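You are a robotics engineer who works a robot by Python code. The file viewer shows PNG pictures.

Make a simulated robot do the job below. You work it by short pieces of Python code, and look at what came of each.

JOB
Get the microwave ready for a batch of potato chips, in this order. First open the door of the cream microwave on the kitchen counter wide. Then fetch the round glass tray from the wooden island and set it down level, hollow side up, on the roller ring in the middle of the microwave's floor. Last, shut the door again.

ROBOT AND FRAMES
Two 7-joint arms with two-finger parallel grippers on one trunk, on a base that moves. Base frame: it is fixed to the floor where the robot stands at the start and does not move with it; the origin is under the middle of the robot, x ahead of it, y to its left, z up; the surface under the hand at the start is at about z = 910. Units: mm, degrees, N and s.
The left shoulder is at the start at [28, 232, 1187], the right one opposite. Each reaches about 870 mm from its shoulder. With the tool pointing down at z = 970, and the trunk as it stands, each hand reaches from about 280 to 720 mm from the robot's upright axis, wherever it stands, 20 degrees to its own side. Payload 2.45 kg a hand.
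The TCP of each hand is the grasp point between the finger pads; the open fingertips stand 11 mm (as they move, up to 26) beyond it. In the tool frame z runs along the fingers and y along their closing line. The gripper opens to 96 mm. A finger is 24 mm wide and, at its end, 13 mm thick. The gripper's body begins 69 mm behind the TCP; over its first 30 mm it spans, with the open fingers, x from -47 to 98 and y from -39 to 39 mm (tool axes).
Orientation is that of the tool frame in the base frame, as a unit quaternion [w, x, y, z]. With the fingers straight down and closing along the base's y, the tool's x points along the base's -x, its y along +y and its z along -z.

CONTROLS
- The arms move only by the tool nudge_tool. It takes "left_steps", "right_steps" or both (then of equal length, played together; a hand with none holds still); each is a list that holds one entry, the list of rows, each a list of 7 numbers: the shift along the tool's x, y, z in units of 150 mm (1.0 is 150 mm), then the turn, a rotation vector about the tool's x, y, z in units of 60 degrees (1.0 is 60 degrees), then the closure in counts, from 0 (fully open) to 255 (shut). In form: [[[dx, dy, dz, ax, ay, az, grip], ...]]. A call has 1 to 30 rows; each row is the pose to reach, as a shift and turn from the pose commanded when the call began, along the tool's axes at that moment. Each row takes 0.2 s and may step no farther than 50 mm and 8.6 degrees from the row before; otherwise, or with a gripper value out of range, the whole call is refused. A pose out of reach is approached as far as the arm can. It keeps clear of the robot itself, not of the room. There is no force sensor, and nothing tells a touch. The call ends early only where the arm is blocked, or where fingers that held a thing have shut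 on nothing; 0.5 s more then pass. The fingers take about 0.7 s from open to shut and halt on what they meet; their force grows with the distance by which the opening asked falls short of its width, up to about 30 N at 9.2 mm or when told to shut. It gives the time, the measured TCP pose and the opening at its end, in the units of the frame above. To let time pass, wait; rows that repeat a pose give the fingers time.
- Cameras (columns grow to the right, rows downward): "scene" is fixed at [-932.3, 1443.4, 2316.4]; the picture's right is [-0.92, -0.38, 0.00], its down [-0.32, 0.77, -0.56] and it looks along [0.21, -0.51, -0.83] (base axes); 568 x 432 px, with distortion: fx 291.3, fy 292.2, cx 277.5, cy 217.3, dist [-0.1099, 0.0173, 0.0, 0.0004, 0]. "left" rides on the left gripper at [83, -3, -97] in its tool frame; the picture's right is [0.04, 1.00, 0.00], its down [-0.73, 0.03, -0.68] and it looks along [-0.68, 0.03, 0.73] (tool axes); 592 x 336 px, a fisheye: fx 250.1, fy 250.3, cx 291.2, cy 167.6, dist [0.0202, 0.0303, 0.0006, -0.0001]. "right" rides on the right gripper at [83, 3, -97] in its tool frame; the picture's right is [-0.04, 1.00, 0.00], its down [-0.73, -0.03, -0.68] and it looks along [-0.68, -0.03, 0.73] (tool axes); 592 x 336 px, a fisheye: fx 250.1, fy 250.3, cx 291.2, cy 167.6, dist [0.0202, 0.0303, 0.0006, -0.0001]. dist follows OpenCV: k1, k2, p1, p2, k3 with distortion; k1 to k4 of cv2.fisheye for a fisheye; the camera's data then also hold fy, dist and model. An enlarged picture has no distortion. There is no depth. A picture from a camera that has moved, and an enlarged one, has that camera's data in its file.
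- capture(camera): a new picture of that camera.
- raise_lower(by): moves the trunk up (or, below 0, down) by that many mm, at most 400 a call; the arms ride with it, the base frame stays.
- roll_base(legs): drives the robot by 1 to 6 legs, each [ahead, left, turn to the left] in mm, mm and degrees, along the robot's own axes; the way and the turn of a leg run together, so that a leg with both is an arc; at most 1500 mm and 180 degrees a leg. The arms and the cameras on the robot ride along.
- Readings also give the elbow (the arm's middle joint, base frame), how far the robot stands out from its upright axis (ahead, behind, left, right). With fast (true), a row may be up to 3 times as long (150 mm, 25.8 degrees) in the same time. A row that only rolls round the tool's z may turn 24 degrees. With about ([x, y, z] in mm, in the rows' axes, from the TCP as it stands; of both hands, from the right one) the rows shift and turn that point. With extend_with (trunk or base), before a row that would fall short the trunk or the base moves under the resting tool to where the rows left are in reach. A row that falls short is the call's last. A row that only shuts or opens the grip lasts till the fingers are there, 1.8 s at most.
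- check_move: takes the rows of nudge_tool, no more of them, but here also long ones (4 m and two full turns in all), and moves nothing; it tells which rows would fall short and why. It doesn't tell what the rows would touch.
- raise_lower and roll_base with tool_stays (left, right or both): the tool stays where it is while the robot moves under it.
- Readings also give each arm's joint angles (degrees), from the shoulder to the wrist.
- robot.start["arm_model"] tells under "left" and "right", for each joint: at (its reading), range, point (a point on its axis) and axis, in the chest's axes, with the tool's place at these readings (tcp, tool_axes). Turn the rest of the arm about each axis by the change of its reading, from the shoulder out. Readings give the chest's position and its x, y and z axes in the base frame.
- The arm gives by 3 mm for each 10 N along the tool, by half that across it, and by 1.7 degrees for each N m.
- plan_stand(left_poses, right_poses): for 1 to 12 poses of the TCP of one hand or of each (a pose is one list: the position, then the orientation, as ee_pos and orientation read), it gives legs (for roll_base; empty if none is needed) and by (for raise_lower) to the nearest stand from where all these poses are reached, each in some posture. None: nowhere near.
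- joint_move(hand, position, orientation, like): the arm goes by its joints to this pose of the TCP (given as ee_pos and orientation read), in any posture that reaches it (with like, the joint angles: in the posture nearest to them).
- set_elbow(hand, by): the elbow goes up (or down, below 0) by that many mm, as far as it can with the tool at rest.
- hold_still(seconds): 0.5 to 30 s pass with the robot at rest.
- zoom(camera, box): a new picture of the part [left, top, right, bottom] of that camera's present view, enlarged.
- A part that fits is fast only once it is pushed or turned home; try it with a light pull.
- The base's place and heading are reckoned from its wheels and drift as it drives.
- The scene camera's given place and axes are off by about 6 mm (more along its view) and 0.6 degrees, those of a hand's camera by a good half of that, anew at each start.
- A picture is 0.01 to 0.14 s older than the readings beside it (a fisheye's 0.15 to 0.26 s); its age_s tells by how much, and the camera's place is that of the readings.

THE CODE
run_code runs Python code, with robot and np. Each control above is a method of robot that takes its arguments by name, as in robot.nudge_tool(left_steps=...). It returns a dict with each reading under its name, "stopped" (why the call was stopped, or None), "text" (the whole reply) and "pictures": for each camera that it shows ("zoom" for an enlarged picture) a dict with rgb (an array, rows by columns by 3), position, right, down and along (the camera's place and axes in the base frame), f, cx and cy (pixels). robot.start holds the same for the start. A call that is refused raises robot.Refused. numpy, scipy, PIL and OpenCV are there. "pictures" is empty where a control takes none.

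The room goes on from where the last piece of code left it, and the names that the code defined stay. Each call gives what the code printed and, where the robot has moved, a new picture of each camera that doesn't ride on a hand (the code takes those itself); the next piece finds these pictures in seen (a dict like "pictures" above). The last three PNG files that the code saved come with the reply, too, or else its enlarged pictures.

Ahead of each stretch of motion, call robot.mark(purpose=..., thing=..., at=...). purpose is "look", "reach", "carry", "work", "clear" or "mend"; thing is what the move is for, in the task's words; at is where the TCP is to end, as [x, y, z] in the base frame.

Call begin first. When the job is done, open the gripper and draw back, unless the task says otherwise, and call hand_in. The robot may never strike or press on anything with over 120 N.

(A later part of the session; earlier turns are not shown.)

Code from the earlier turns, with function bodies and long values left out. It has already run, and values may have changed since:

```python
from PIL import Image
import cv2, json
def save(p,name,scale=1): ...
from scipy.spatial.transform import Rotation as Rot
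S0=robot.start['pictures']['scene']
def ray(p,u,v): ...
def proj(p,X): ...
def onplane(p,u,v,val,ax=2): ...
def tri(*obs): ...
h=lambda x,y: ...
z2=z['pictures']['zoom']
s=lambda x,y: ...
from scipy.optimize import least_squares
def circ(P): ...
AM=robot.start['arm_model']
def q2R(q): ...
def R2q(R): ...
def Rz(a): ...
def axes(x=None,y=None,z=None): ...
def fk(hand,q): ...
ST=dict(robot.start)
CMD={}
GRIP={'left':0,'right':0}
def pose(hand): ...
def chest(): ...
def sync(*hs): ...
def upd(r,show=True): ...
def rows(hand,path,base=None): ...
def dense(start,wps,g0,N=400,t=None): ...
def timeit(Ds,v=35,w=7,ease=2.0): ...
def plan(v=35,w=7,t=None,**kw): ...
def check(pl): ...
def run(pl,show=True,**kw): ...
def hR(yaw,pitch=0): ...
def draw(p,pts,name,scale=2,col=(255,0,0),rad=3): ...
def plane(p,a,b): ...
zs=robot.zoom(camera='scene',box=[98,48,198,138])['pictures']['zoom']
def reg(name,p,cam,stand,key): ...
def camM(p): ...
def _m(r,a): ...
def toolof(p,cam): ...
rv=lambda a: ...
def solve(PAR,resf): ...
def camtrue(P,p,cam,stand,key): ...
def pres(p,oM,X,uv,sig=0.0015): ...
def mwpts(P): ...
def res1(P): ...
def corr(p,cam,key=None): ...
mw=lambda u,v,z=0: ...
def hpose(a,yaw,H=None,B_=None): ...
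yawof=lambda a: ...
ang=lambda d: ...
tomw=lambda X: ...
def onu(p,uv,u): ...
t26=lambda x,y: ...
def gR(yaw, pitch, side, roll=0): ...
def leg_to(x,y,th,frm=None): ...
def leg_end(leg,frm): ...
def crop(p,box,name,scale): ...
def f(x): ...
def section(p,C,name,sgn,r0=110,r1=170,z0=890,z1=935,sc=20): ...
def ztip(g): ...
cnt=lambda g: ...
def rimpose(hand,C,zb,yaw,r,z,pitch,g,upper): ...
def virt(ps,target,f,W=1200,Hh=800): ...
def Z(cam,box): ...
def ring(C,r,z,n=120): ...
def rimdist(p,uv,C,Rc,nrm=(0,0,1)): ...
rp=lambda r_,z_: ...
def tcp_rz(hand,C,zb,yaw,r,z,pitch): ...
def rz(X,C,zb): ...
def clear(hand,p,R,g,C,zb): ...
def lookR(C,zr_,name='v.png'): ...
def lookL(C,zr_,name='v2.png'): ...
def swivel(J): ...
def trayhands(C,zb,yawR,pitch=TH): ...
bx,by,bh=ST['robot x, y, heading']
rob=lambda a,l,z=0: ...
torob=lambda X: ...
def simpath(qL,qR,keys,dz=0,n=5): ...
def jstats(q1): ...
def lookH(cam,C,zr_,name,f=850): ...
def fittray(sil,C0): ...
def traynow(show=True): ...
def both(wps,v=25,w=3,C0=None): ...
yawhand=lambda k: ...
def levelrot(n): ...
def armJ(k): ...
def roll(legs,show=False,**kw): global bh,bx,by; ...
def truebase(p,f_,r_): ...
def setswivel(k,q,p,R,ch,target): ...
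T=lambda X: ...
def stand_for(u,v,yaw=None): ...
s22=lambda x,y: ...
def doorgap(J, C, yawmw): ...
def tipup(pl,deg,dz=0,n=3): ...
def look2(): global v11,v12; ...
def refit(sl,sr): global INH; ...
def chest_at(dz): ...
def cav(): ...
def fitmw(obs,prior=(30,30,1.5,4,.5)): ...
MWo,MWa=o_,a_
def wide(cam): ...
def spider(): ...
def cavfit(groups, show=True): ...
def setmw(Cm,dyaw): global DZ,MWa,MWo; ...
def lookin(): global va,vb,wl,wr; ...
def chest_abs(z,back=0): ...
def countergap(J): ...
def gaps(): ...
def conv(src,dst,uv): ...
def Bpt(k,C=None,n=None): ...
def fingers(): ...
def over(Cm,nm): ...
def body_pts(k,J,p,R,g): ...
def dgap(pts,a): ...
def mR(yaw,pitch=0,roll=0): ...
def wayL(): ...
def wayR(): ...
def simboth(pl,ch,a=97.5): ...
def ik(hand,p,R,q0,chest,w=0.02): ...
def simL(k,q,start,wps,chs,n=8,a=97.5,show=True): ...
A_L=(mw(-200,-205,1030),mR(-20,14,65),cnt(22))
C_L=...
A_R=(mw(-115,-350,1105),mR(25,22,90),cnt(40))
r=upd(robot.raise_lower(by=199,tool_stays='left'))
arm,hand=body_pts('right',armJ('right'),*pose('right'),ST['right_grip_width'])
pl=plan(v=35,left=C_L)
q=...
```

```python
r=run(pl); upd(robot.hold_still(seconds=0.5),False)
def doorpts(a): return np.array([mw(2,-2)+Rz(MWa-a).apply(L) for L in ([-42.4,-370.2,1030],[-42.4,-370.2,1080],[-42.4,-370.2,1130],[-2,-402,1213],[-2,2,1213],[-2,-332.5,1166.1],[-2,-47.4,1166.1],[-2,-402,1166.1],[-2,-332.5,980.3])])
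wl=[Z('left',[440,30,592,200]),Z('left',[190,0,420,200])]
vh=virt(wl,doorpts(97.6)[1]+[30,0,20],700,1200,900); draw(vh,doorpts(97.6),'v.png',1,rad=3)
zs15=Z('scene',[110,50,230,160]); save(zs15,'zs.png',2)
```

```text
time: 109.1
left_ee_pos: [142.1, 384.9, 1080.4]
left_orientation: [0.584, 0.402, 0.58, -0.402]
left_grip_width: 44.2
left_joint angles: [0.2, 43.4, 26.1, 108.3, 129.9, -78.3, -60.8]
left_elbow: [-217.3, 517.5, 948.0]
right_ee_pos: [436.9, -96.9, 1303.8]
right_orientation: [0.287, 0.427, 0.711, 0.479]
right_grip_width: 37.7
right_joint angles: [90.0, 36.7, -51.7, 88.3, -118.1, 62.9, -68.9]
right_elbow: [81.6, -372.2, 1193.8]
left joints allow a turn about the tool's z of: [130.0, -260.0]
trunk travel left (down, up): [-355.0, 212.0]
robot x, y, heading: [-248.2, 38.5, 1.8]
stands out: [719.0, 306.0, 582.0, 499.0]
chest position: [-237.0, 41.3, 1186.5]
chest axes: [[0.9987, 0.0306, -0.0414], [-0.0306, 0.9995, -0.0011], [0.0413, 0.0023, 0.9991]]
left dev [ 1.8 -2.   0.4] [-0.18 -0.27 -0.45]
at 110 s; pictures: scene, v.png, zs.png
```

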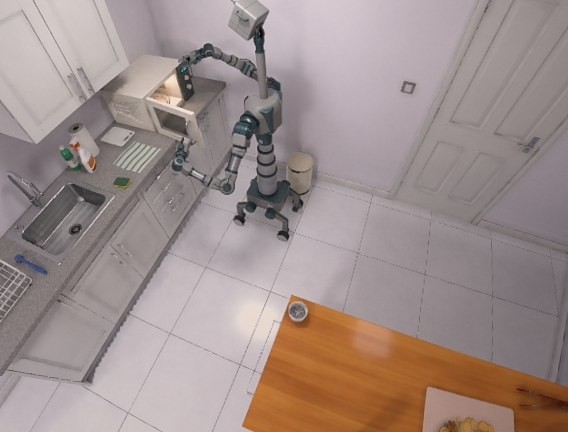

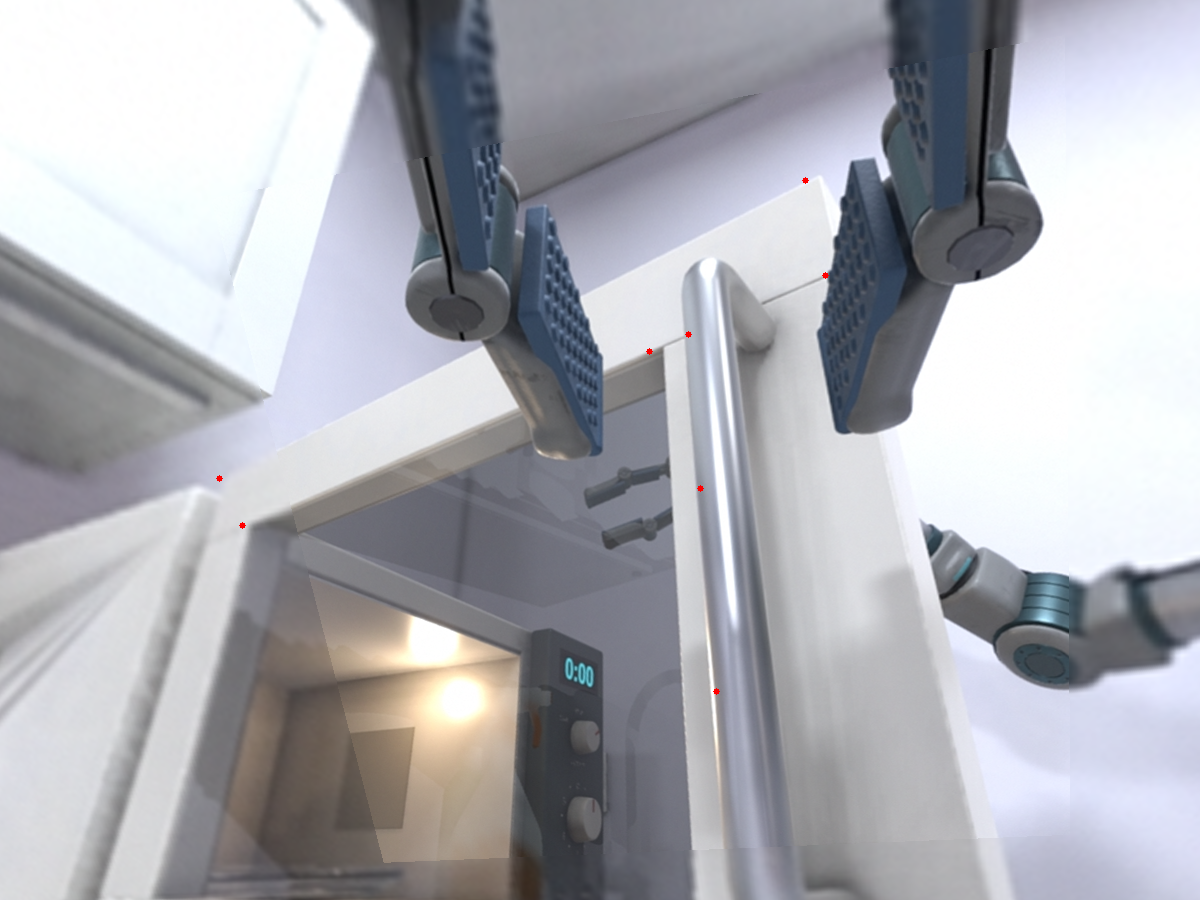

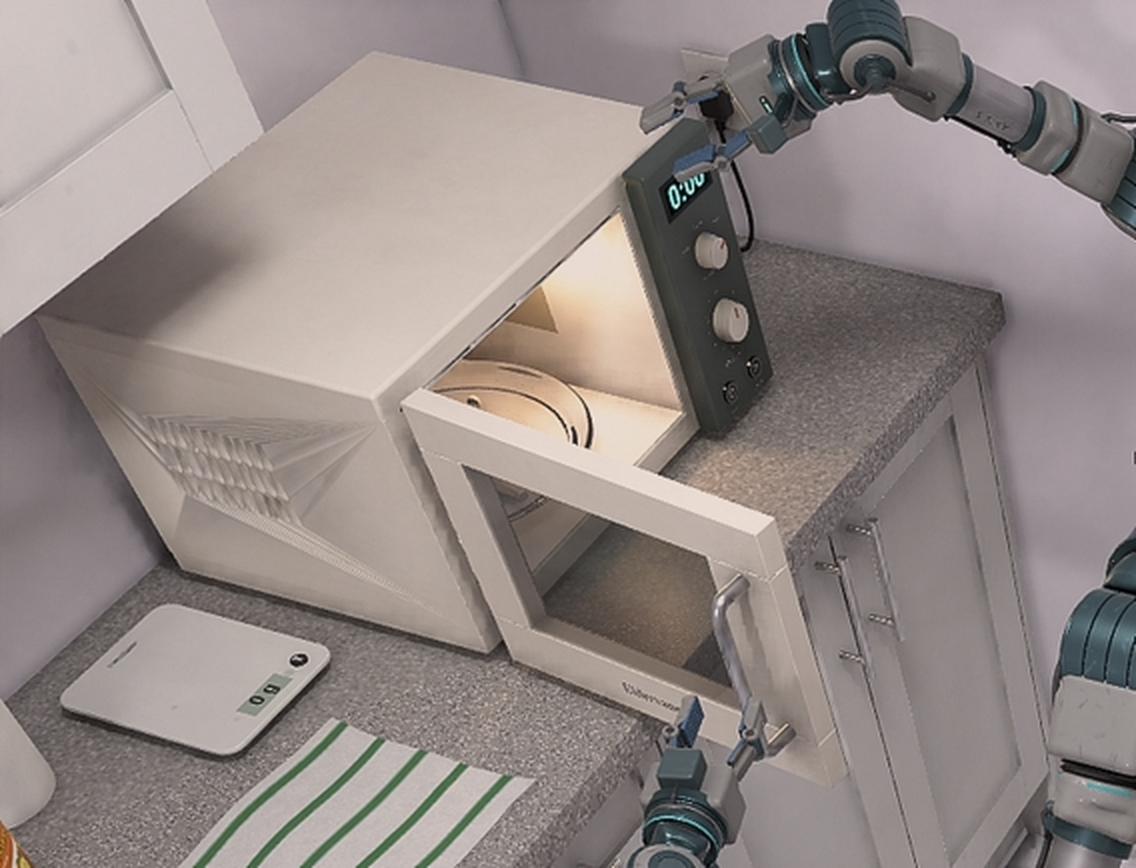

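```python
def f(x):
    o=MWo+[x[0],x[1],x[4]]; a=MWa+x[2]; da=97.6+x[3]; M=lambda L:o+Rz(a).apply(L); D=lambda L:M([2,-2,0])+Rz(a-da).apply(L); out=[]
    for uv,X in (((822,176),D([-2,-402.3,1213])),((664,348),D([-2,-332.5,1166.1])),((252,524),D([-2,-47.4,1166.1])),((561,644),M([0,-424.7,1193.4])),((561,684),M([0,-424.7,1156.1])),((519,657),M([26,-393,1183]))): out+=list((proj(vh,X)[0]-uv)/1.5)
    U=proj(vh,[D([-42.4,-370.2,1030]),D([-42.4,-370.2,1130])]); t=(U[1]-U[0])/np.linalg.norm(U[1]-U[0])
    for uv in ((712,335),(726,500),(745,700)): e=uv-U[0]; out.append((t[0]*e[1]-t[1]*e[0])/2)
    return np.r_[out,x/[15,15,.5,.3,3]]
rr=least_squares(f,[1,1,.1,.1,.1]); print(rr.x.round(2),rr.fun.round(1))
MWo=MWo+[rr.x[0],rr.x[1],0]; MWa+=rr.x[2]; A0=97.6+rr.x[3]
ywof=lambda a:float(np.interp(a,[0,22,50,70,A0],[-26,-39,-56,-66,-77]))
def cpose(a):
    R=mR(ywof(a)); return mw(2,-2)+Rz(MWa-a).apply([-42.4,-370.6,1080])-R.apply([0,0,4]),R
sync('left'); g=cpose(A0)
pl=plan(v=22,left=[(g[0]+g[1].apply([0,0,-30]),mR(-75),cnt(38)),(*g,cnt(32))]); pl['left'].append((*g,255))
angs=[A0-1.2,A0-3.8,A0-7.8]+list(np.linspace(A0-12.8,14,15))+[9.5,6,3.5,2]
check({'left':pl['left']+[(*cpose(a),255) for a in angs[::2]+[0,-1]]})
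```

```text
[-5.64 -1.26  0.49  0.35  0.14] [ 0.5  0.3  0.4  0.3 -1.3 -0.1 -0.6  2.1 -1.3 -1.4  3.4 -2.5  1.1 -0.  -0.4 -0.4 -0.1  1.   1.2  0. ]
every row is in reach
at 110 s; pictures: scene
```

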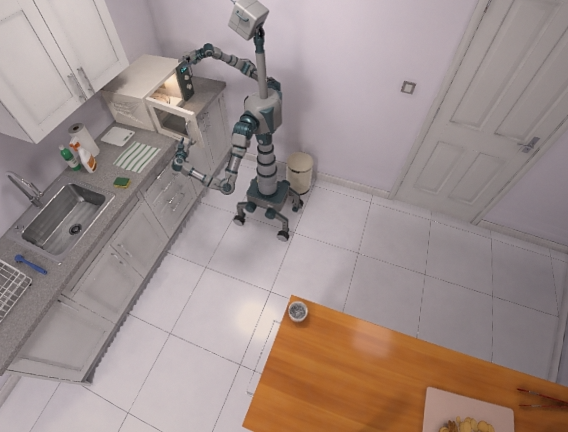

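```python
robot.mark(purpose='reach',thing='door handle of the microwave',at=g[0].tolist())
r=run(pl,False); print(ST['left_grip_width'])
if 11<ST['left_grip_width']<15 and not r['stopped']:
    robot.mark(purpose='work',thing='door of the microwave',at=cpose(0)[0].tolist())
    r=run({'left':[(*cpose(a),255) for a in angs+[1,0.3,-0.3]]}); upd(robot.hold_still(seconds=0.5),False)
zs16=robot.zoom(camera='scene',box=[98,48,198,138])['pictures']['zoom']
Image.fromarray(np.hstack([zs['rgb'],zs16['rgb']]).astype(np.uint8)).resize((1704,651),Image.LANCZOS).save('cmp.png')
wr=[Z('right',[440,30,592,200]),Z('right',[60,40,300,260])]
vt=virt(wr,mw(10,-385,1190),900,1100,700); save(vt,'v.png')
vh=virt([Z('left',[440,30,592,200]),Z('left',[150,0,420,240])],mw(0,-400,1110),600,1000,800); save(vh,'v2.png')
```

```text
left dev [ 1.2  1.7 -0.6] [ 0.15 -0.21  0.12]
13.3
time: 117.1
left_ee_pos: [506.1, -115.3, 1079.0]
left_orientation: [0.697, 0.137, 0.69, -0.139]
left_grip_width: 13.3
left_joint angles: [58.0, -22.2, -27.9, 46.1, -31.6, -17.4, 41.9]
left_elbow: [48.4, 134.0, 1032.2]
right_ee_pos: [435.7, -98.2, 1305.3]
right_orientation: [0.287, 0.427, 0.711, 0.479]
right_grip_width: 37.7
right_joint angles: [90.2, 36.5, -51.7, 88.4, -118.1, 63.1, -68.7]
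right_elbow: [81.4, -368.4, 1195.5]
left joints allow a turn about the tool's z of: [320.0, -130.0]
trunk travel left (down, up): [-355.0, 212.0]
robot x, y, heading: [-248.4, 38.7, 1.8]
stands out: [783.0, 306.0, 304.0, 501.0]
chest position: [-237.1, 37.5, 1186.9]
chest axes: [[0.9987, 0.0308, -0.0417], [-0.0308, 0.9995, 0.0008], [0.0417, 0.0004, 0.9991]]
left dev [-3.2  1.4 -1. ] [-0.27 -0.53 -0.18]
at 118 s; pictures: scene, cmp.png, v.png, v2.png
```

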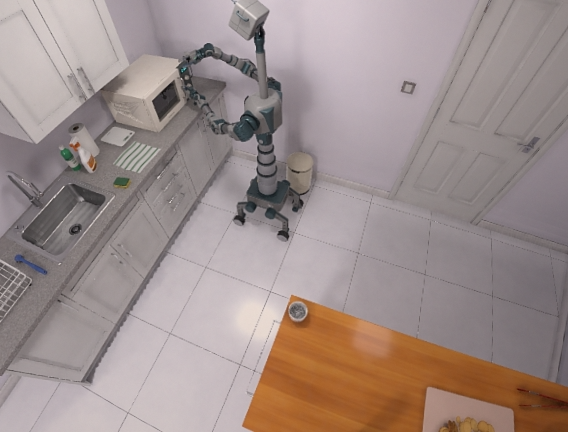

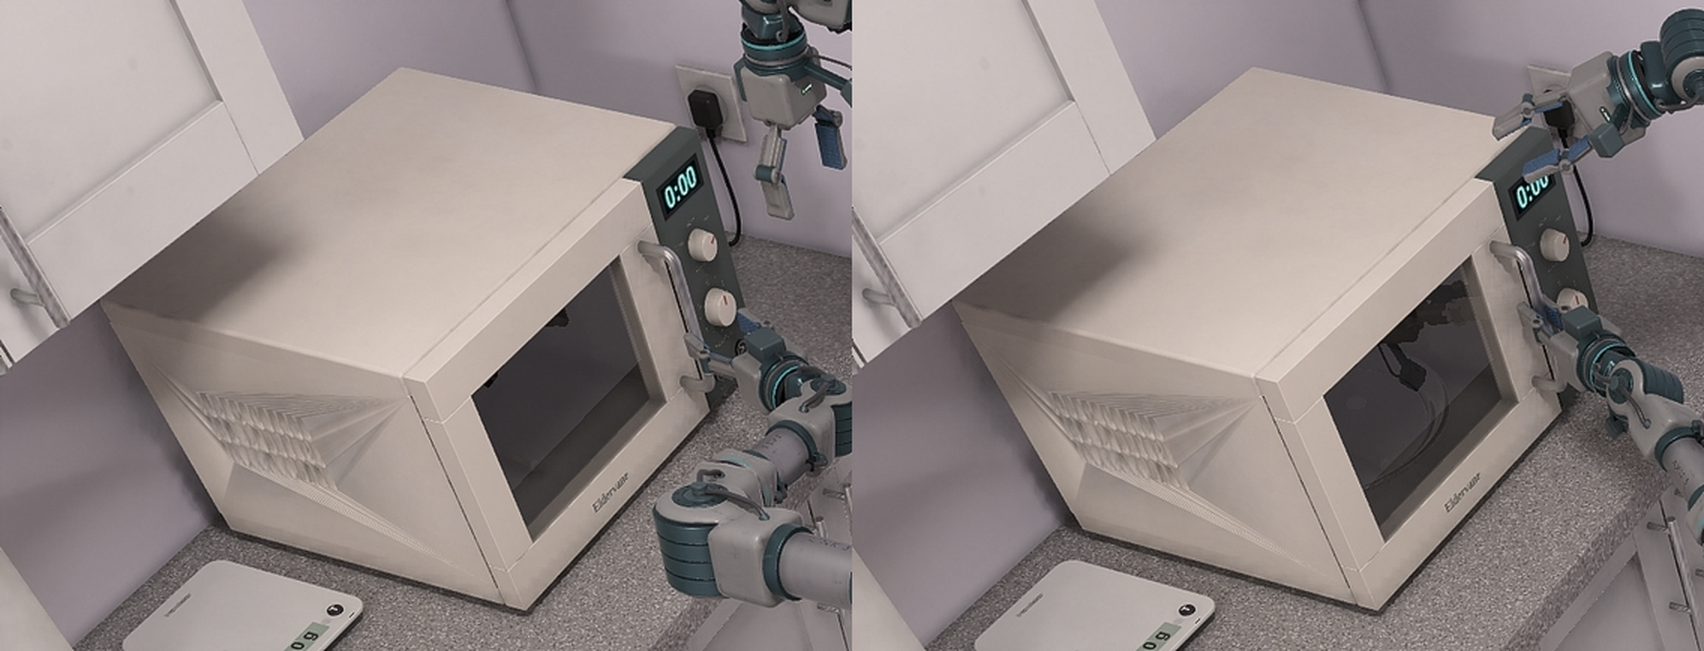

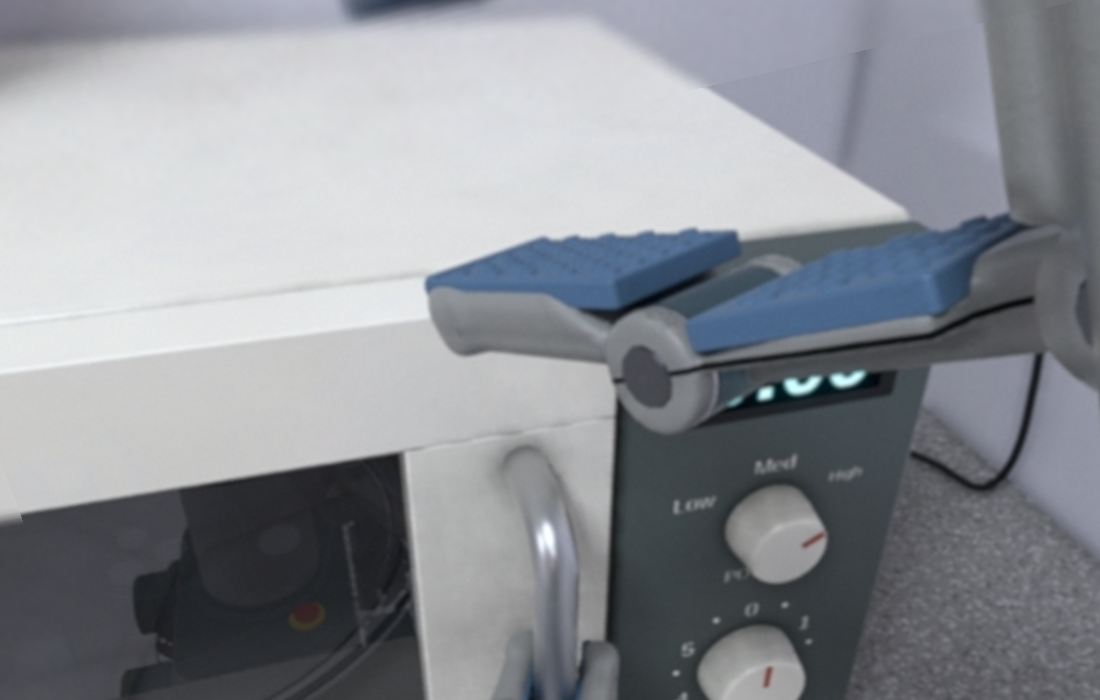

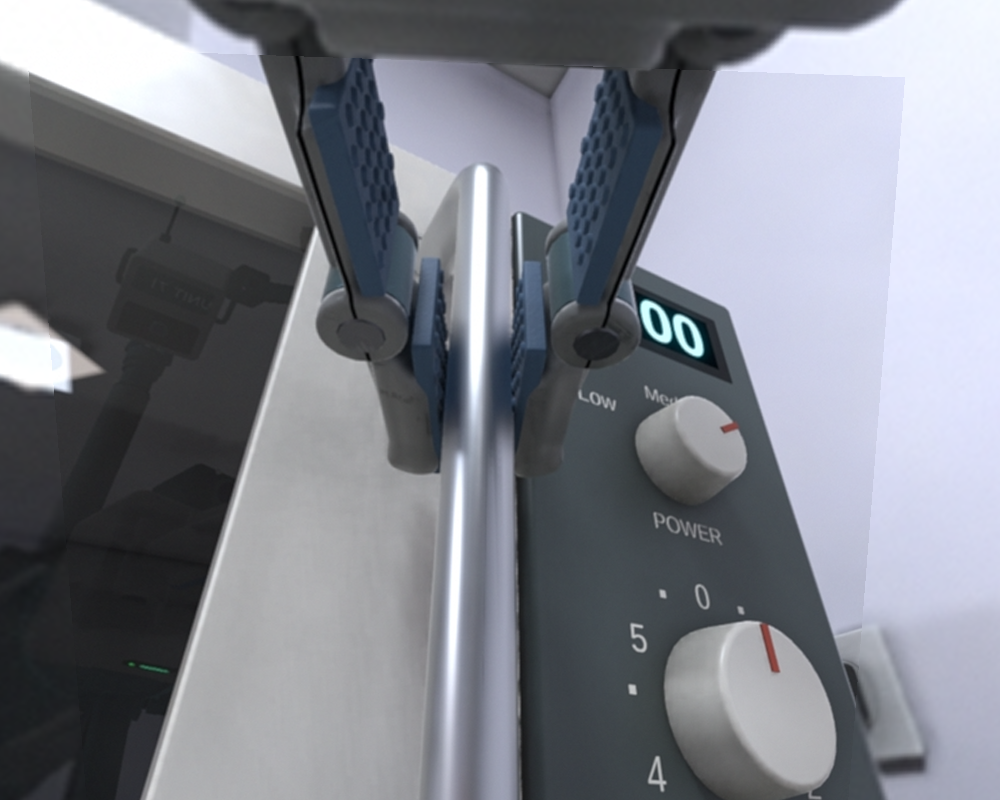

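```python
sync('right'); pc,Rc=CMD['left']; end=pc+Rc.apply([0,0,-150])
robot.mark(purpose='clear',thing='door of the microwave',at=end.tolist())
L_=[(pc+Rc.apply([0,0,-d_]),Rc,cnt(g_)) for d_,g_ in ((1,20),(2,29),(4,29),(14,29),(36,32),(68,50),(102,72),(132,96),(150,96))]
pl={'left':L_,'right':[(*CMD['right'],round(GRIP['right']*(1-(i+1)/len(L_)))) for i in range(len(L_))]}
check(pl); r=run(pl); upd(robot.hold_still(seconds=1.5),False)
zs17=robot.zoom(camera='scene',box=[98,48,198,138])['pictures']['zoom']; z2e=robot.zoom(camera='scene',box=[140,55,210,115])['pictures']['zoom']
Image.fromarray(np.vstack([np.hstack([zs['rgb'],zs17['rgb']]),np.hstack([z2['rgb'],z2e['rgb']])]).astype(np.uint8)).resize((1590,1215),Image.LANCZOS).save('cmp.png')
gray=lambda p,b:cv2.cvtColor(np.asarray(p['rgb']).astype(np.uint8),cv2.COLOR_RGB2GRAY)[b[1]:b[3],b[0]:b[2]].astype(np.float32)
print('door corner shift px',cv2.phaseCorrelate(gray(z2,(270,95,326,150)),gray(z2e,(270,95,326,150))))
Se=robot.capture(camera='scene')['pictures']['scene']; Image.fromarray(np.hstack([S0['rgb'],Se['rgb']]).astype(np.uint8)).resize((1818,691),Image.LANCZOS).save('room.png')
vh=virt([Z('left',[440,30,592,200]),Z('left',[200,0,560,250])],mw(0,-260,1040),520,1200,700); save(vh,'v2.png')
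```

```text
every row is in reach
time: 120.7
left_ee_pos: [371.1, -57.7, 1078.4]
left_orientation: [0.694, 0.135, 0.694, -0.135]
left_grip_width: 95.9
left_joint angles: [39.8, -2.9, -44.5, 96.3, -20.4, -44.5, 39.0]
left_elbow: [-1.0, 241.2, 929.1]
right_ee_pos: [435.4, -98.5, 1304.6]
right_orientation: [0.289, 0.425, 0.711, 0.48]
right_grip_width: 96.1
right_joint angles: [90.2, 36.6, -51.8, 88.6, -118.3, 63.0, -68.8]
right_elbow: [81.4, -368.4, 1195.5]
left joints allow a turn about the tool's z of: [320.0, -50.0]
right joints allow a turn about the tool's z of: [280.0, -110.0]
trunk travel left (down, up): [-355.0, 212.0]
robot x, y, heading: [-248.3, 38.5, 1.8]
stands out: [716.0, 306.0, 295.0, 503.0]
chest position: [-235.0, 36.8, 1187.0]
chest axes: [[0.9986, 0.0308, -0.0425], [-0.0307, 0.9995, 0.0019], [0.0426, -0.0006, 0.9991]]
left dev [ 0.6  2.  -1.6] [0.   0.   0.31]
right dev [ 0.2  0.  -1.1] [-0.22 -0.24  0.1 ]
door corner shift px ((0.004507370235682373, -0.01805331299562596), 0.9919301556216346)
at 122 s; pictures: scene, cmp.png, room.png, v2.png
```

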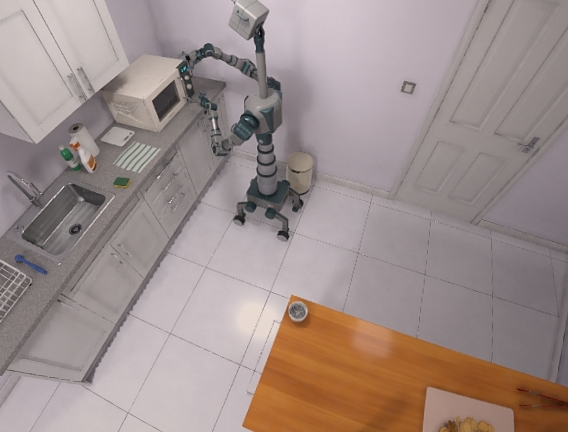

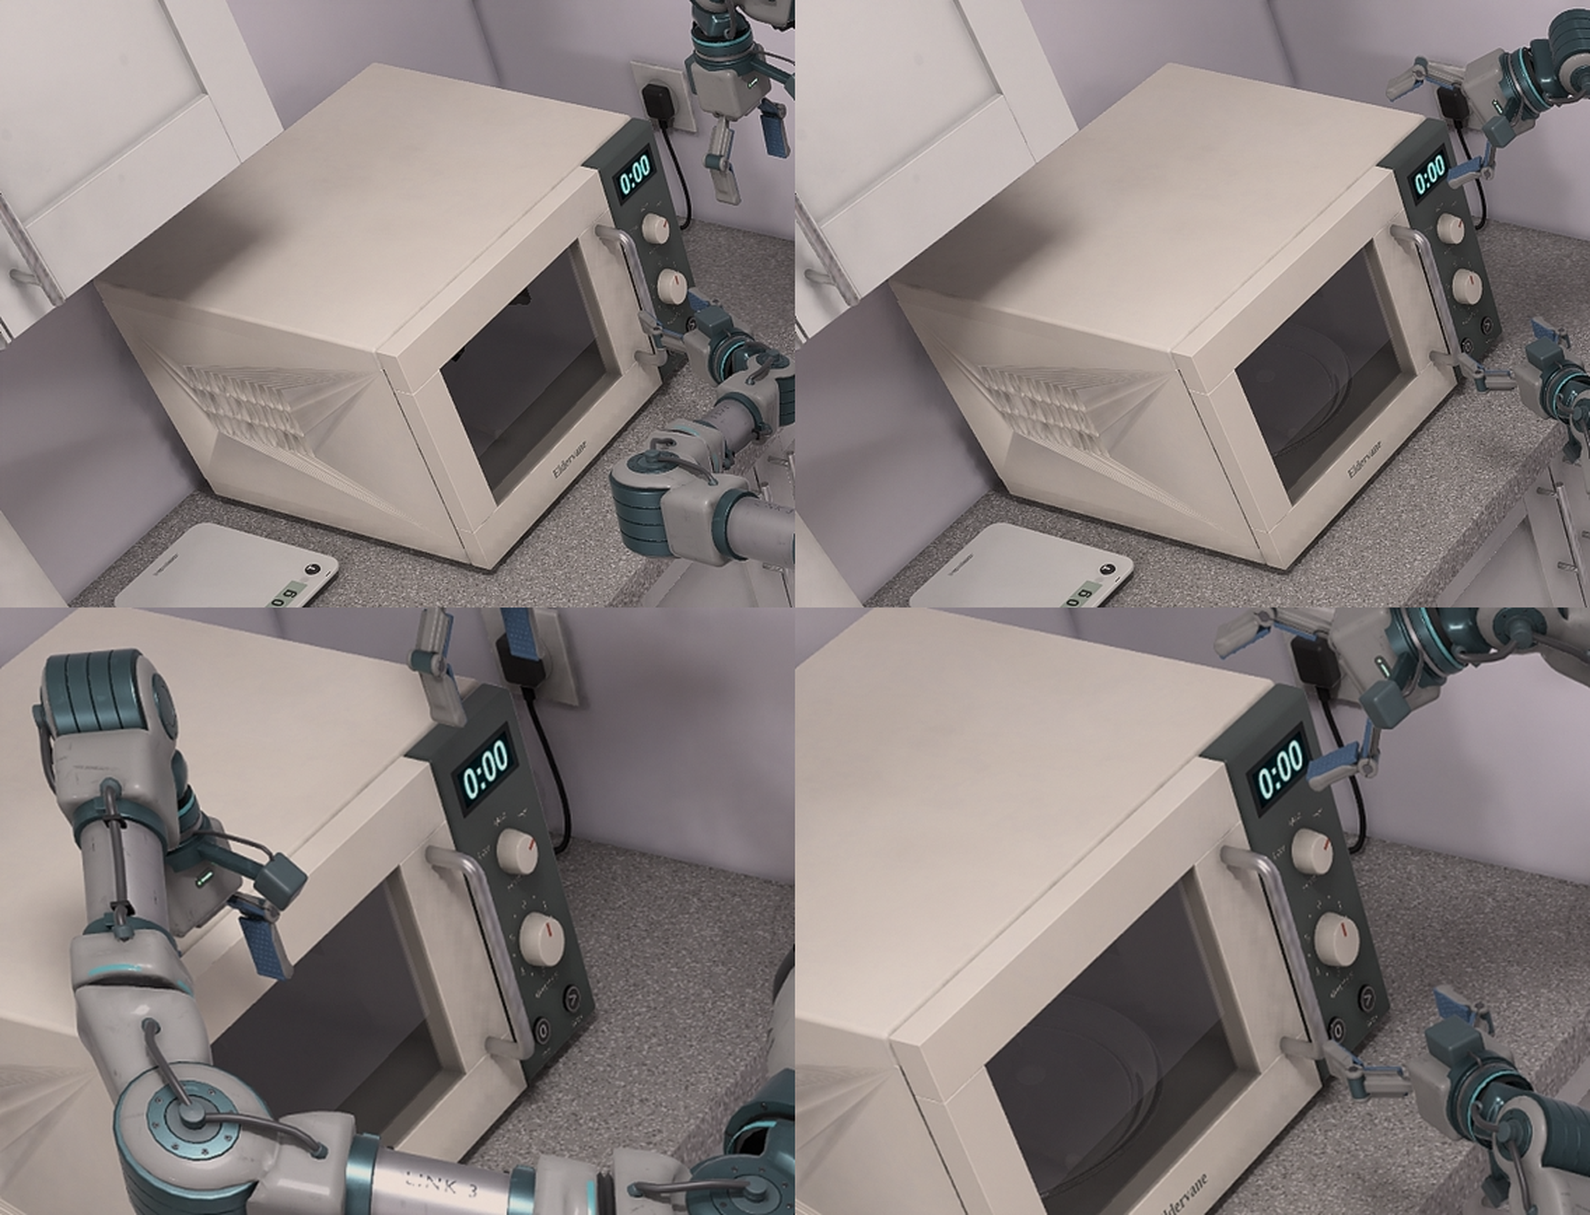

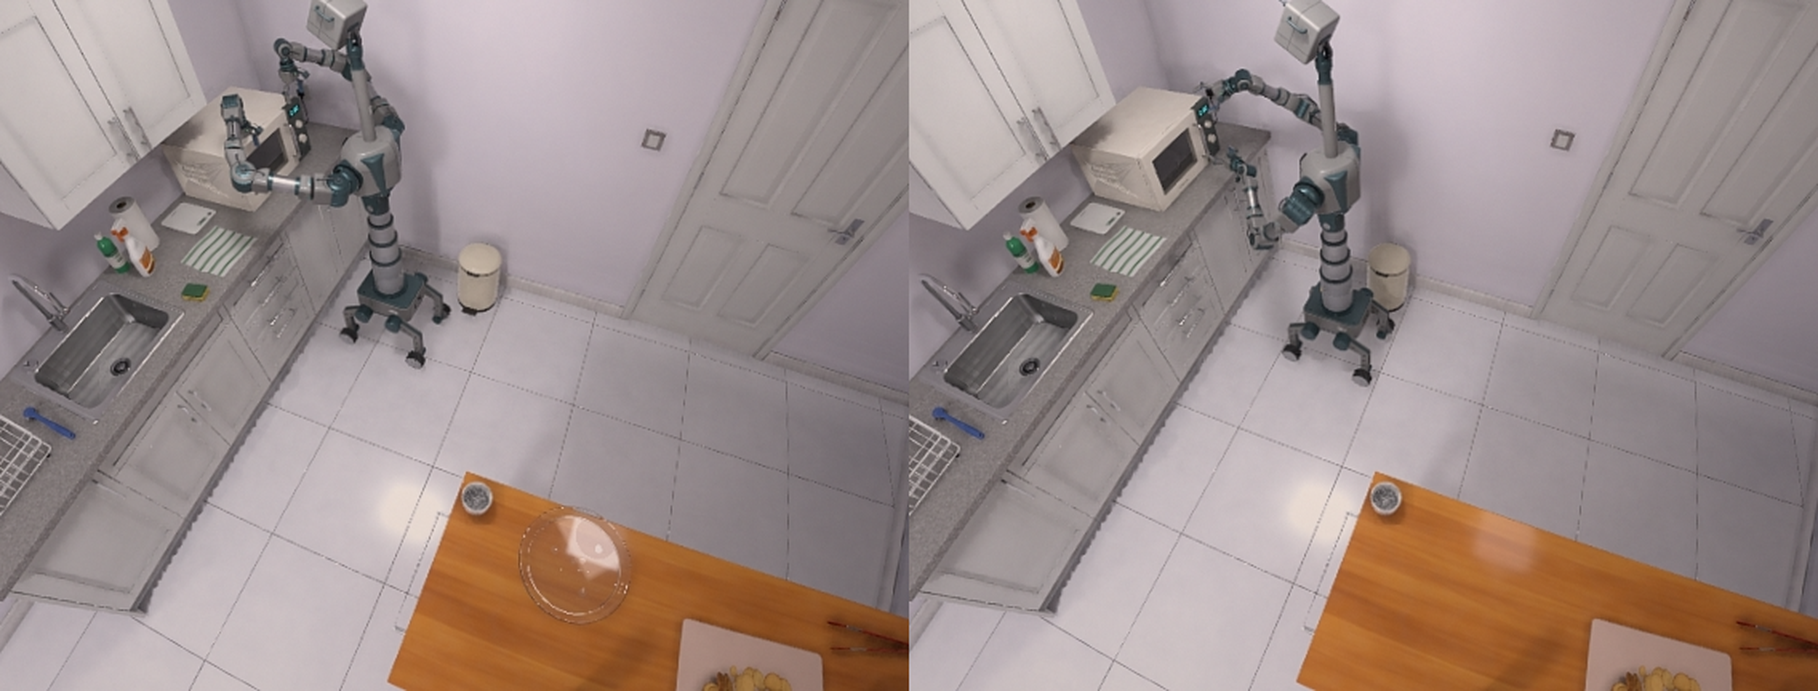

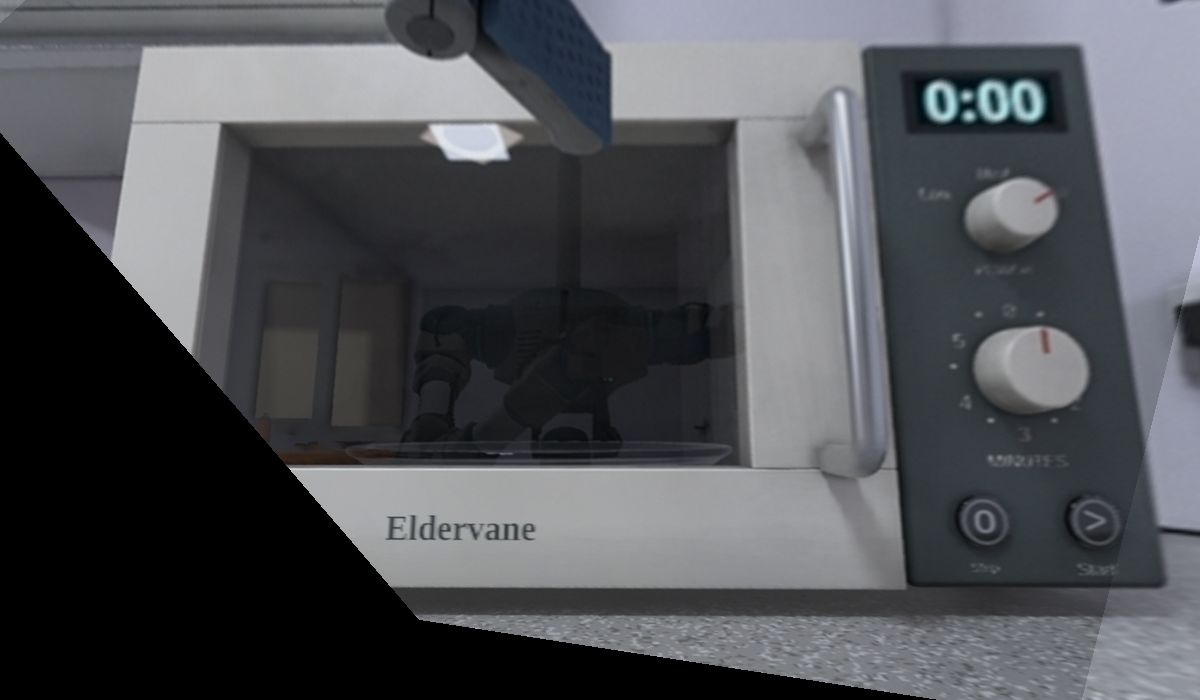

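Request:
hand_in()

```text
Handed in.
```

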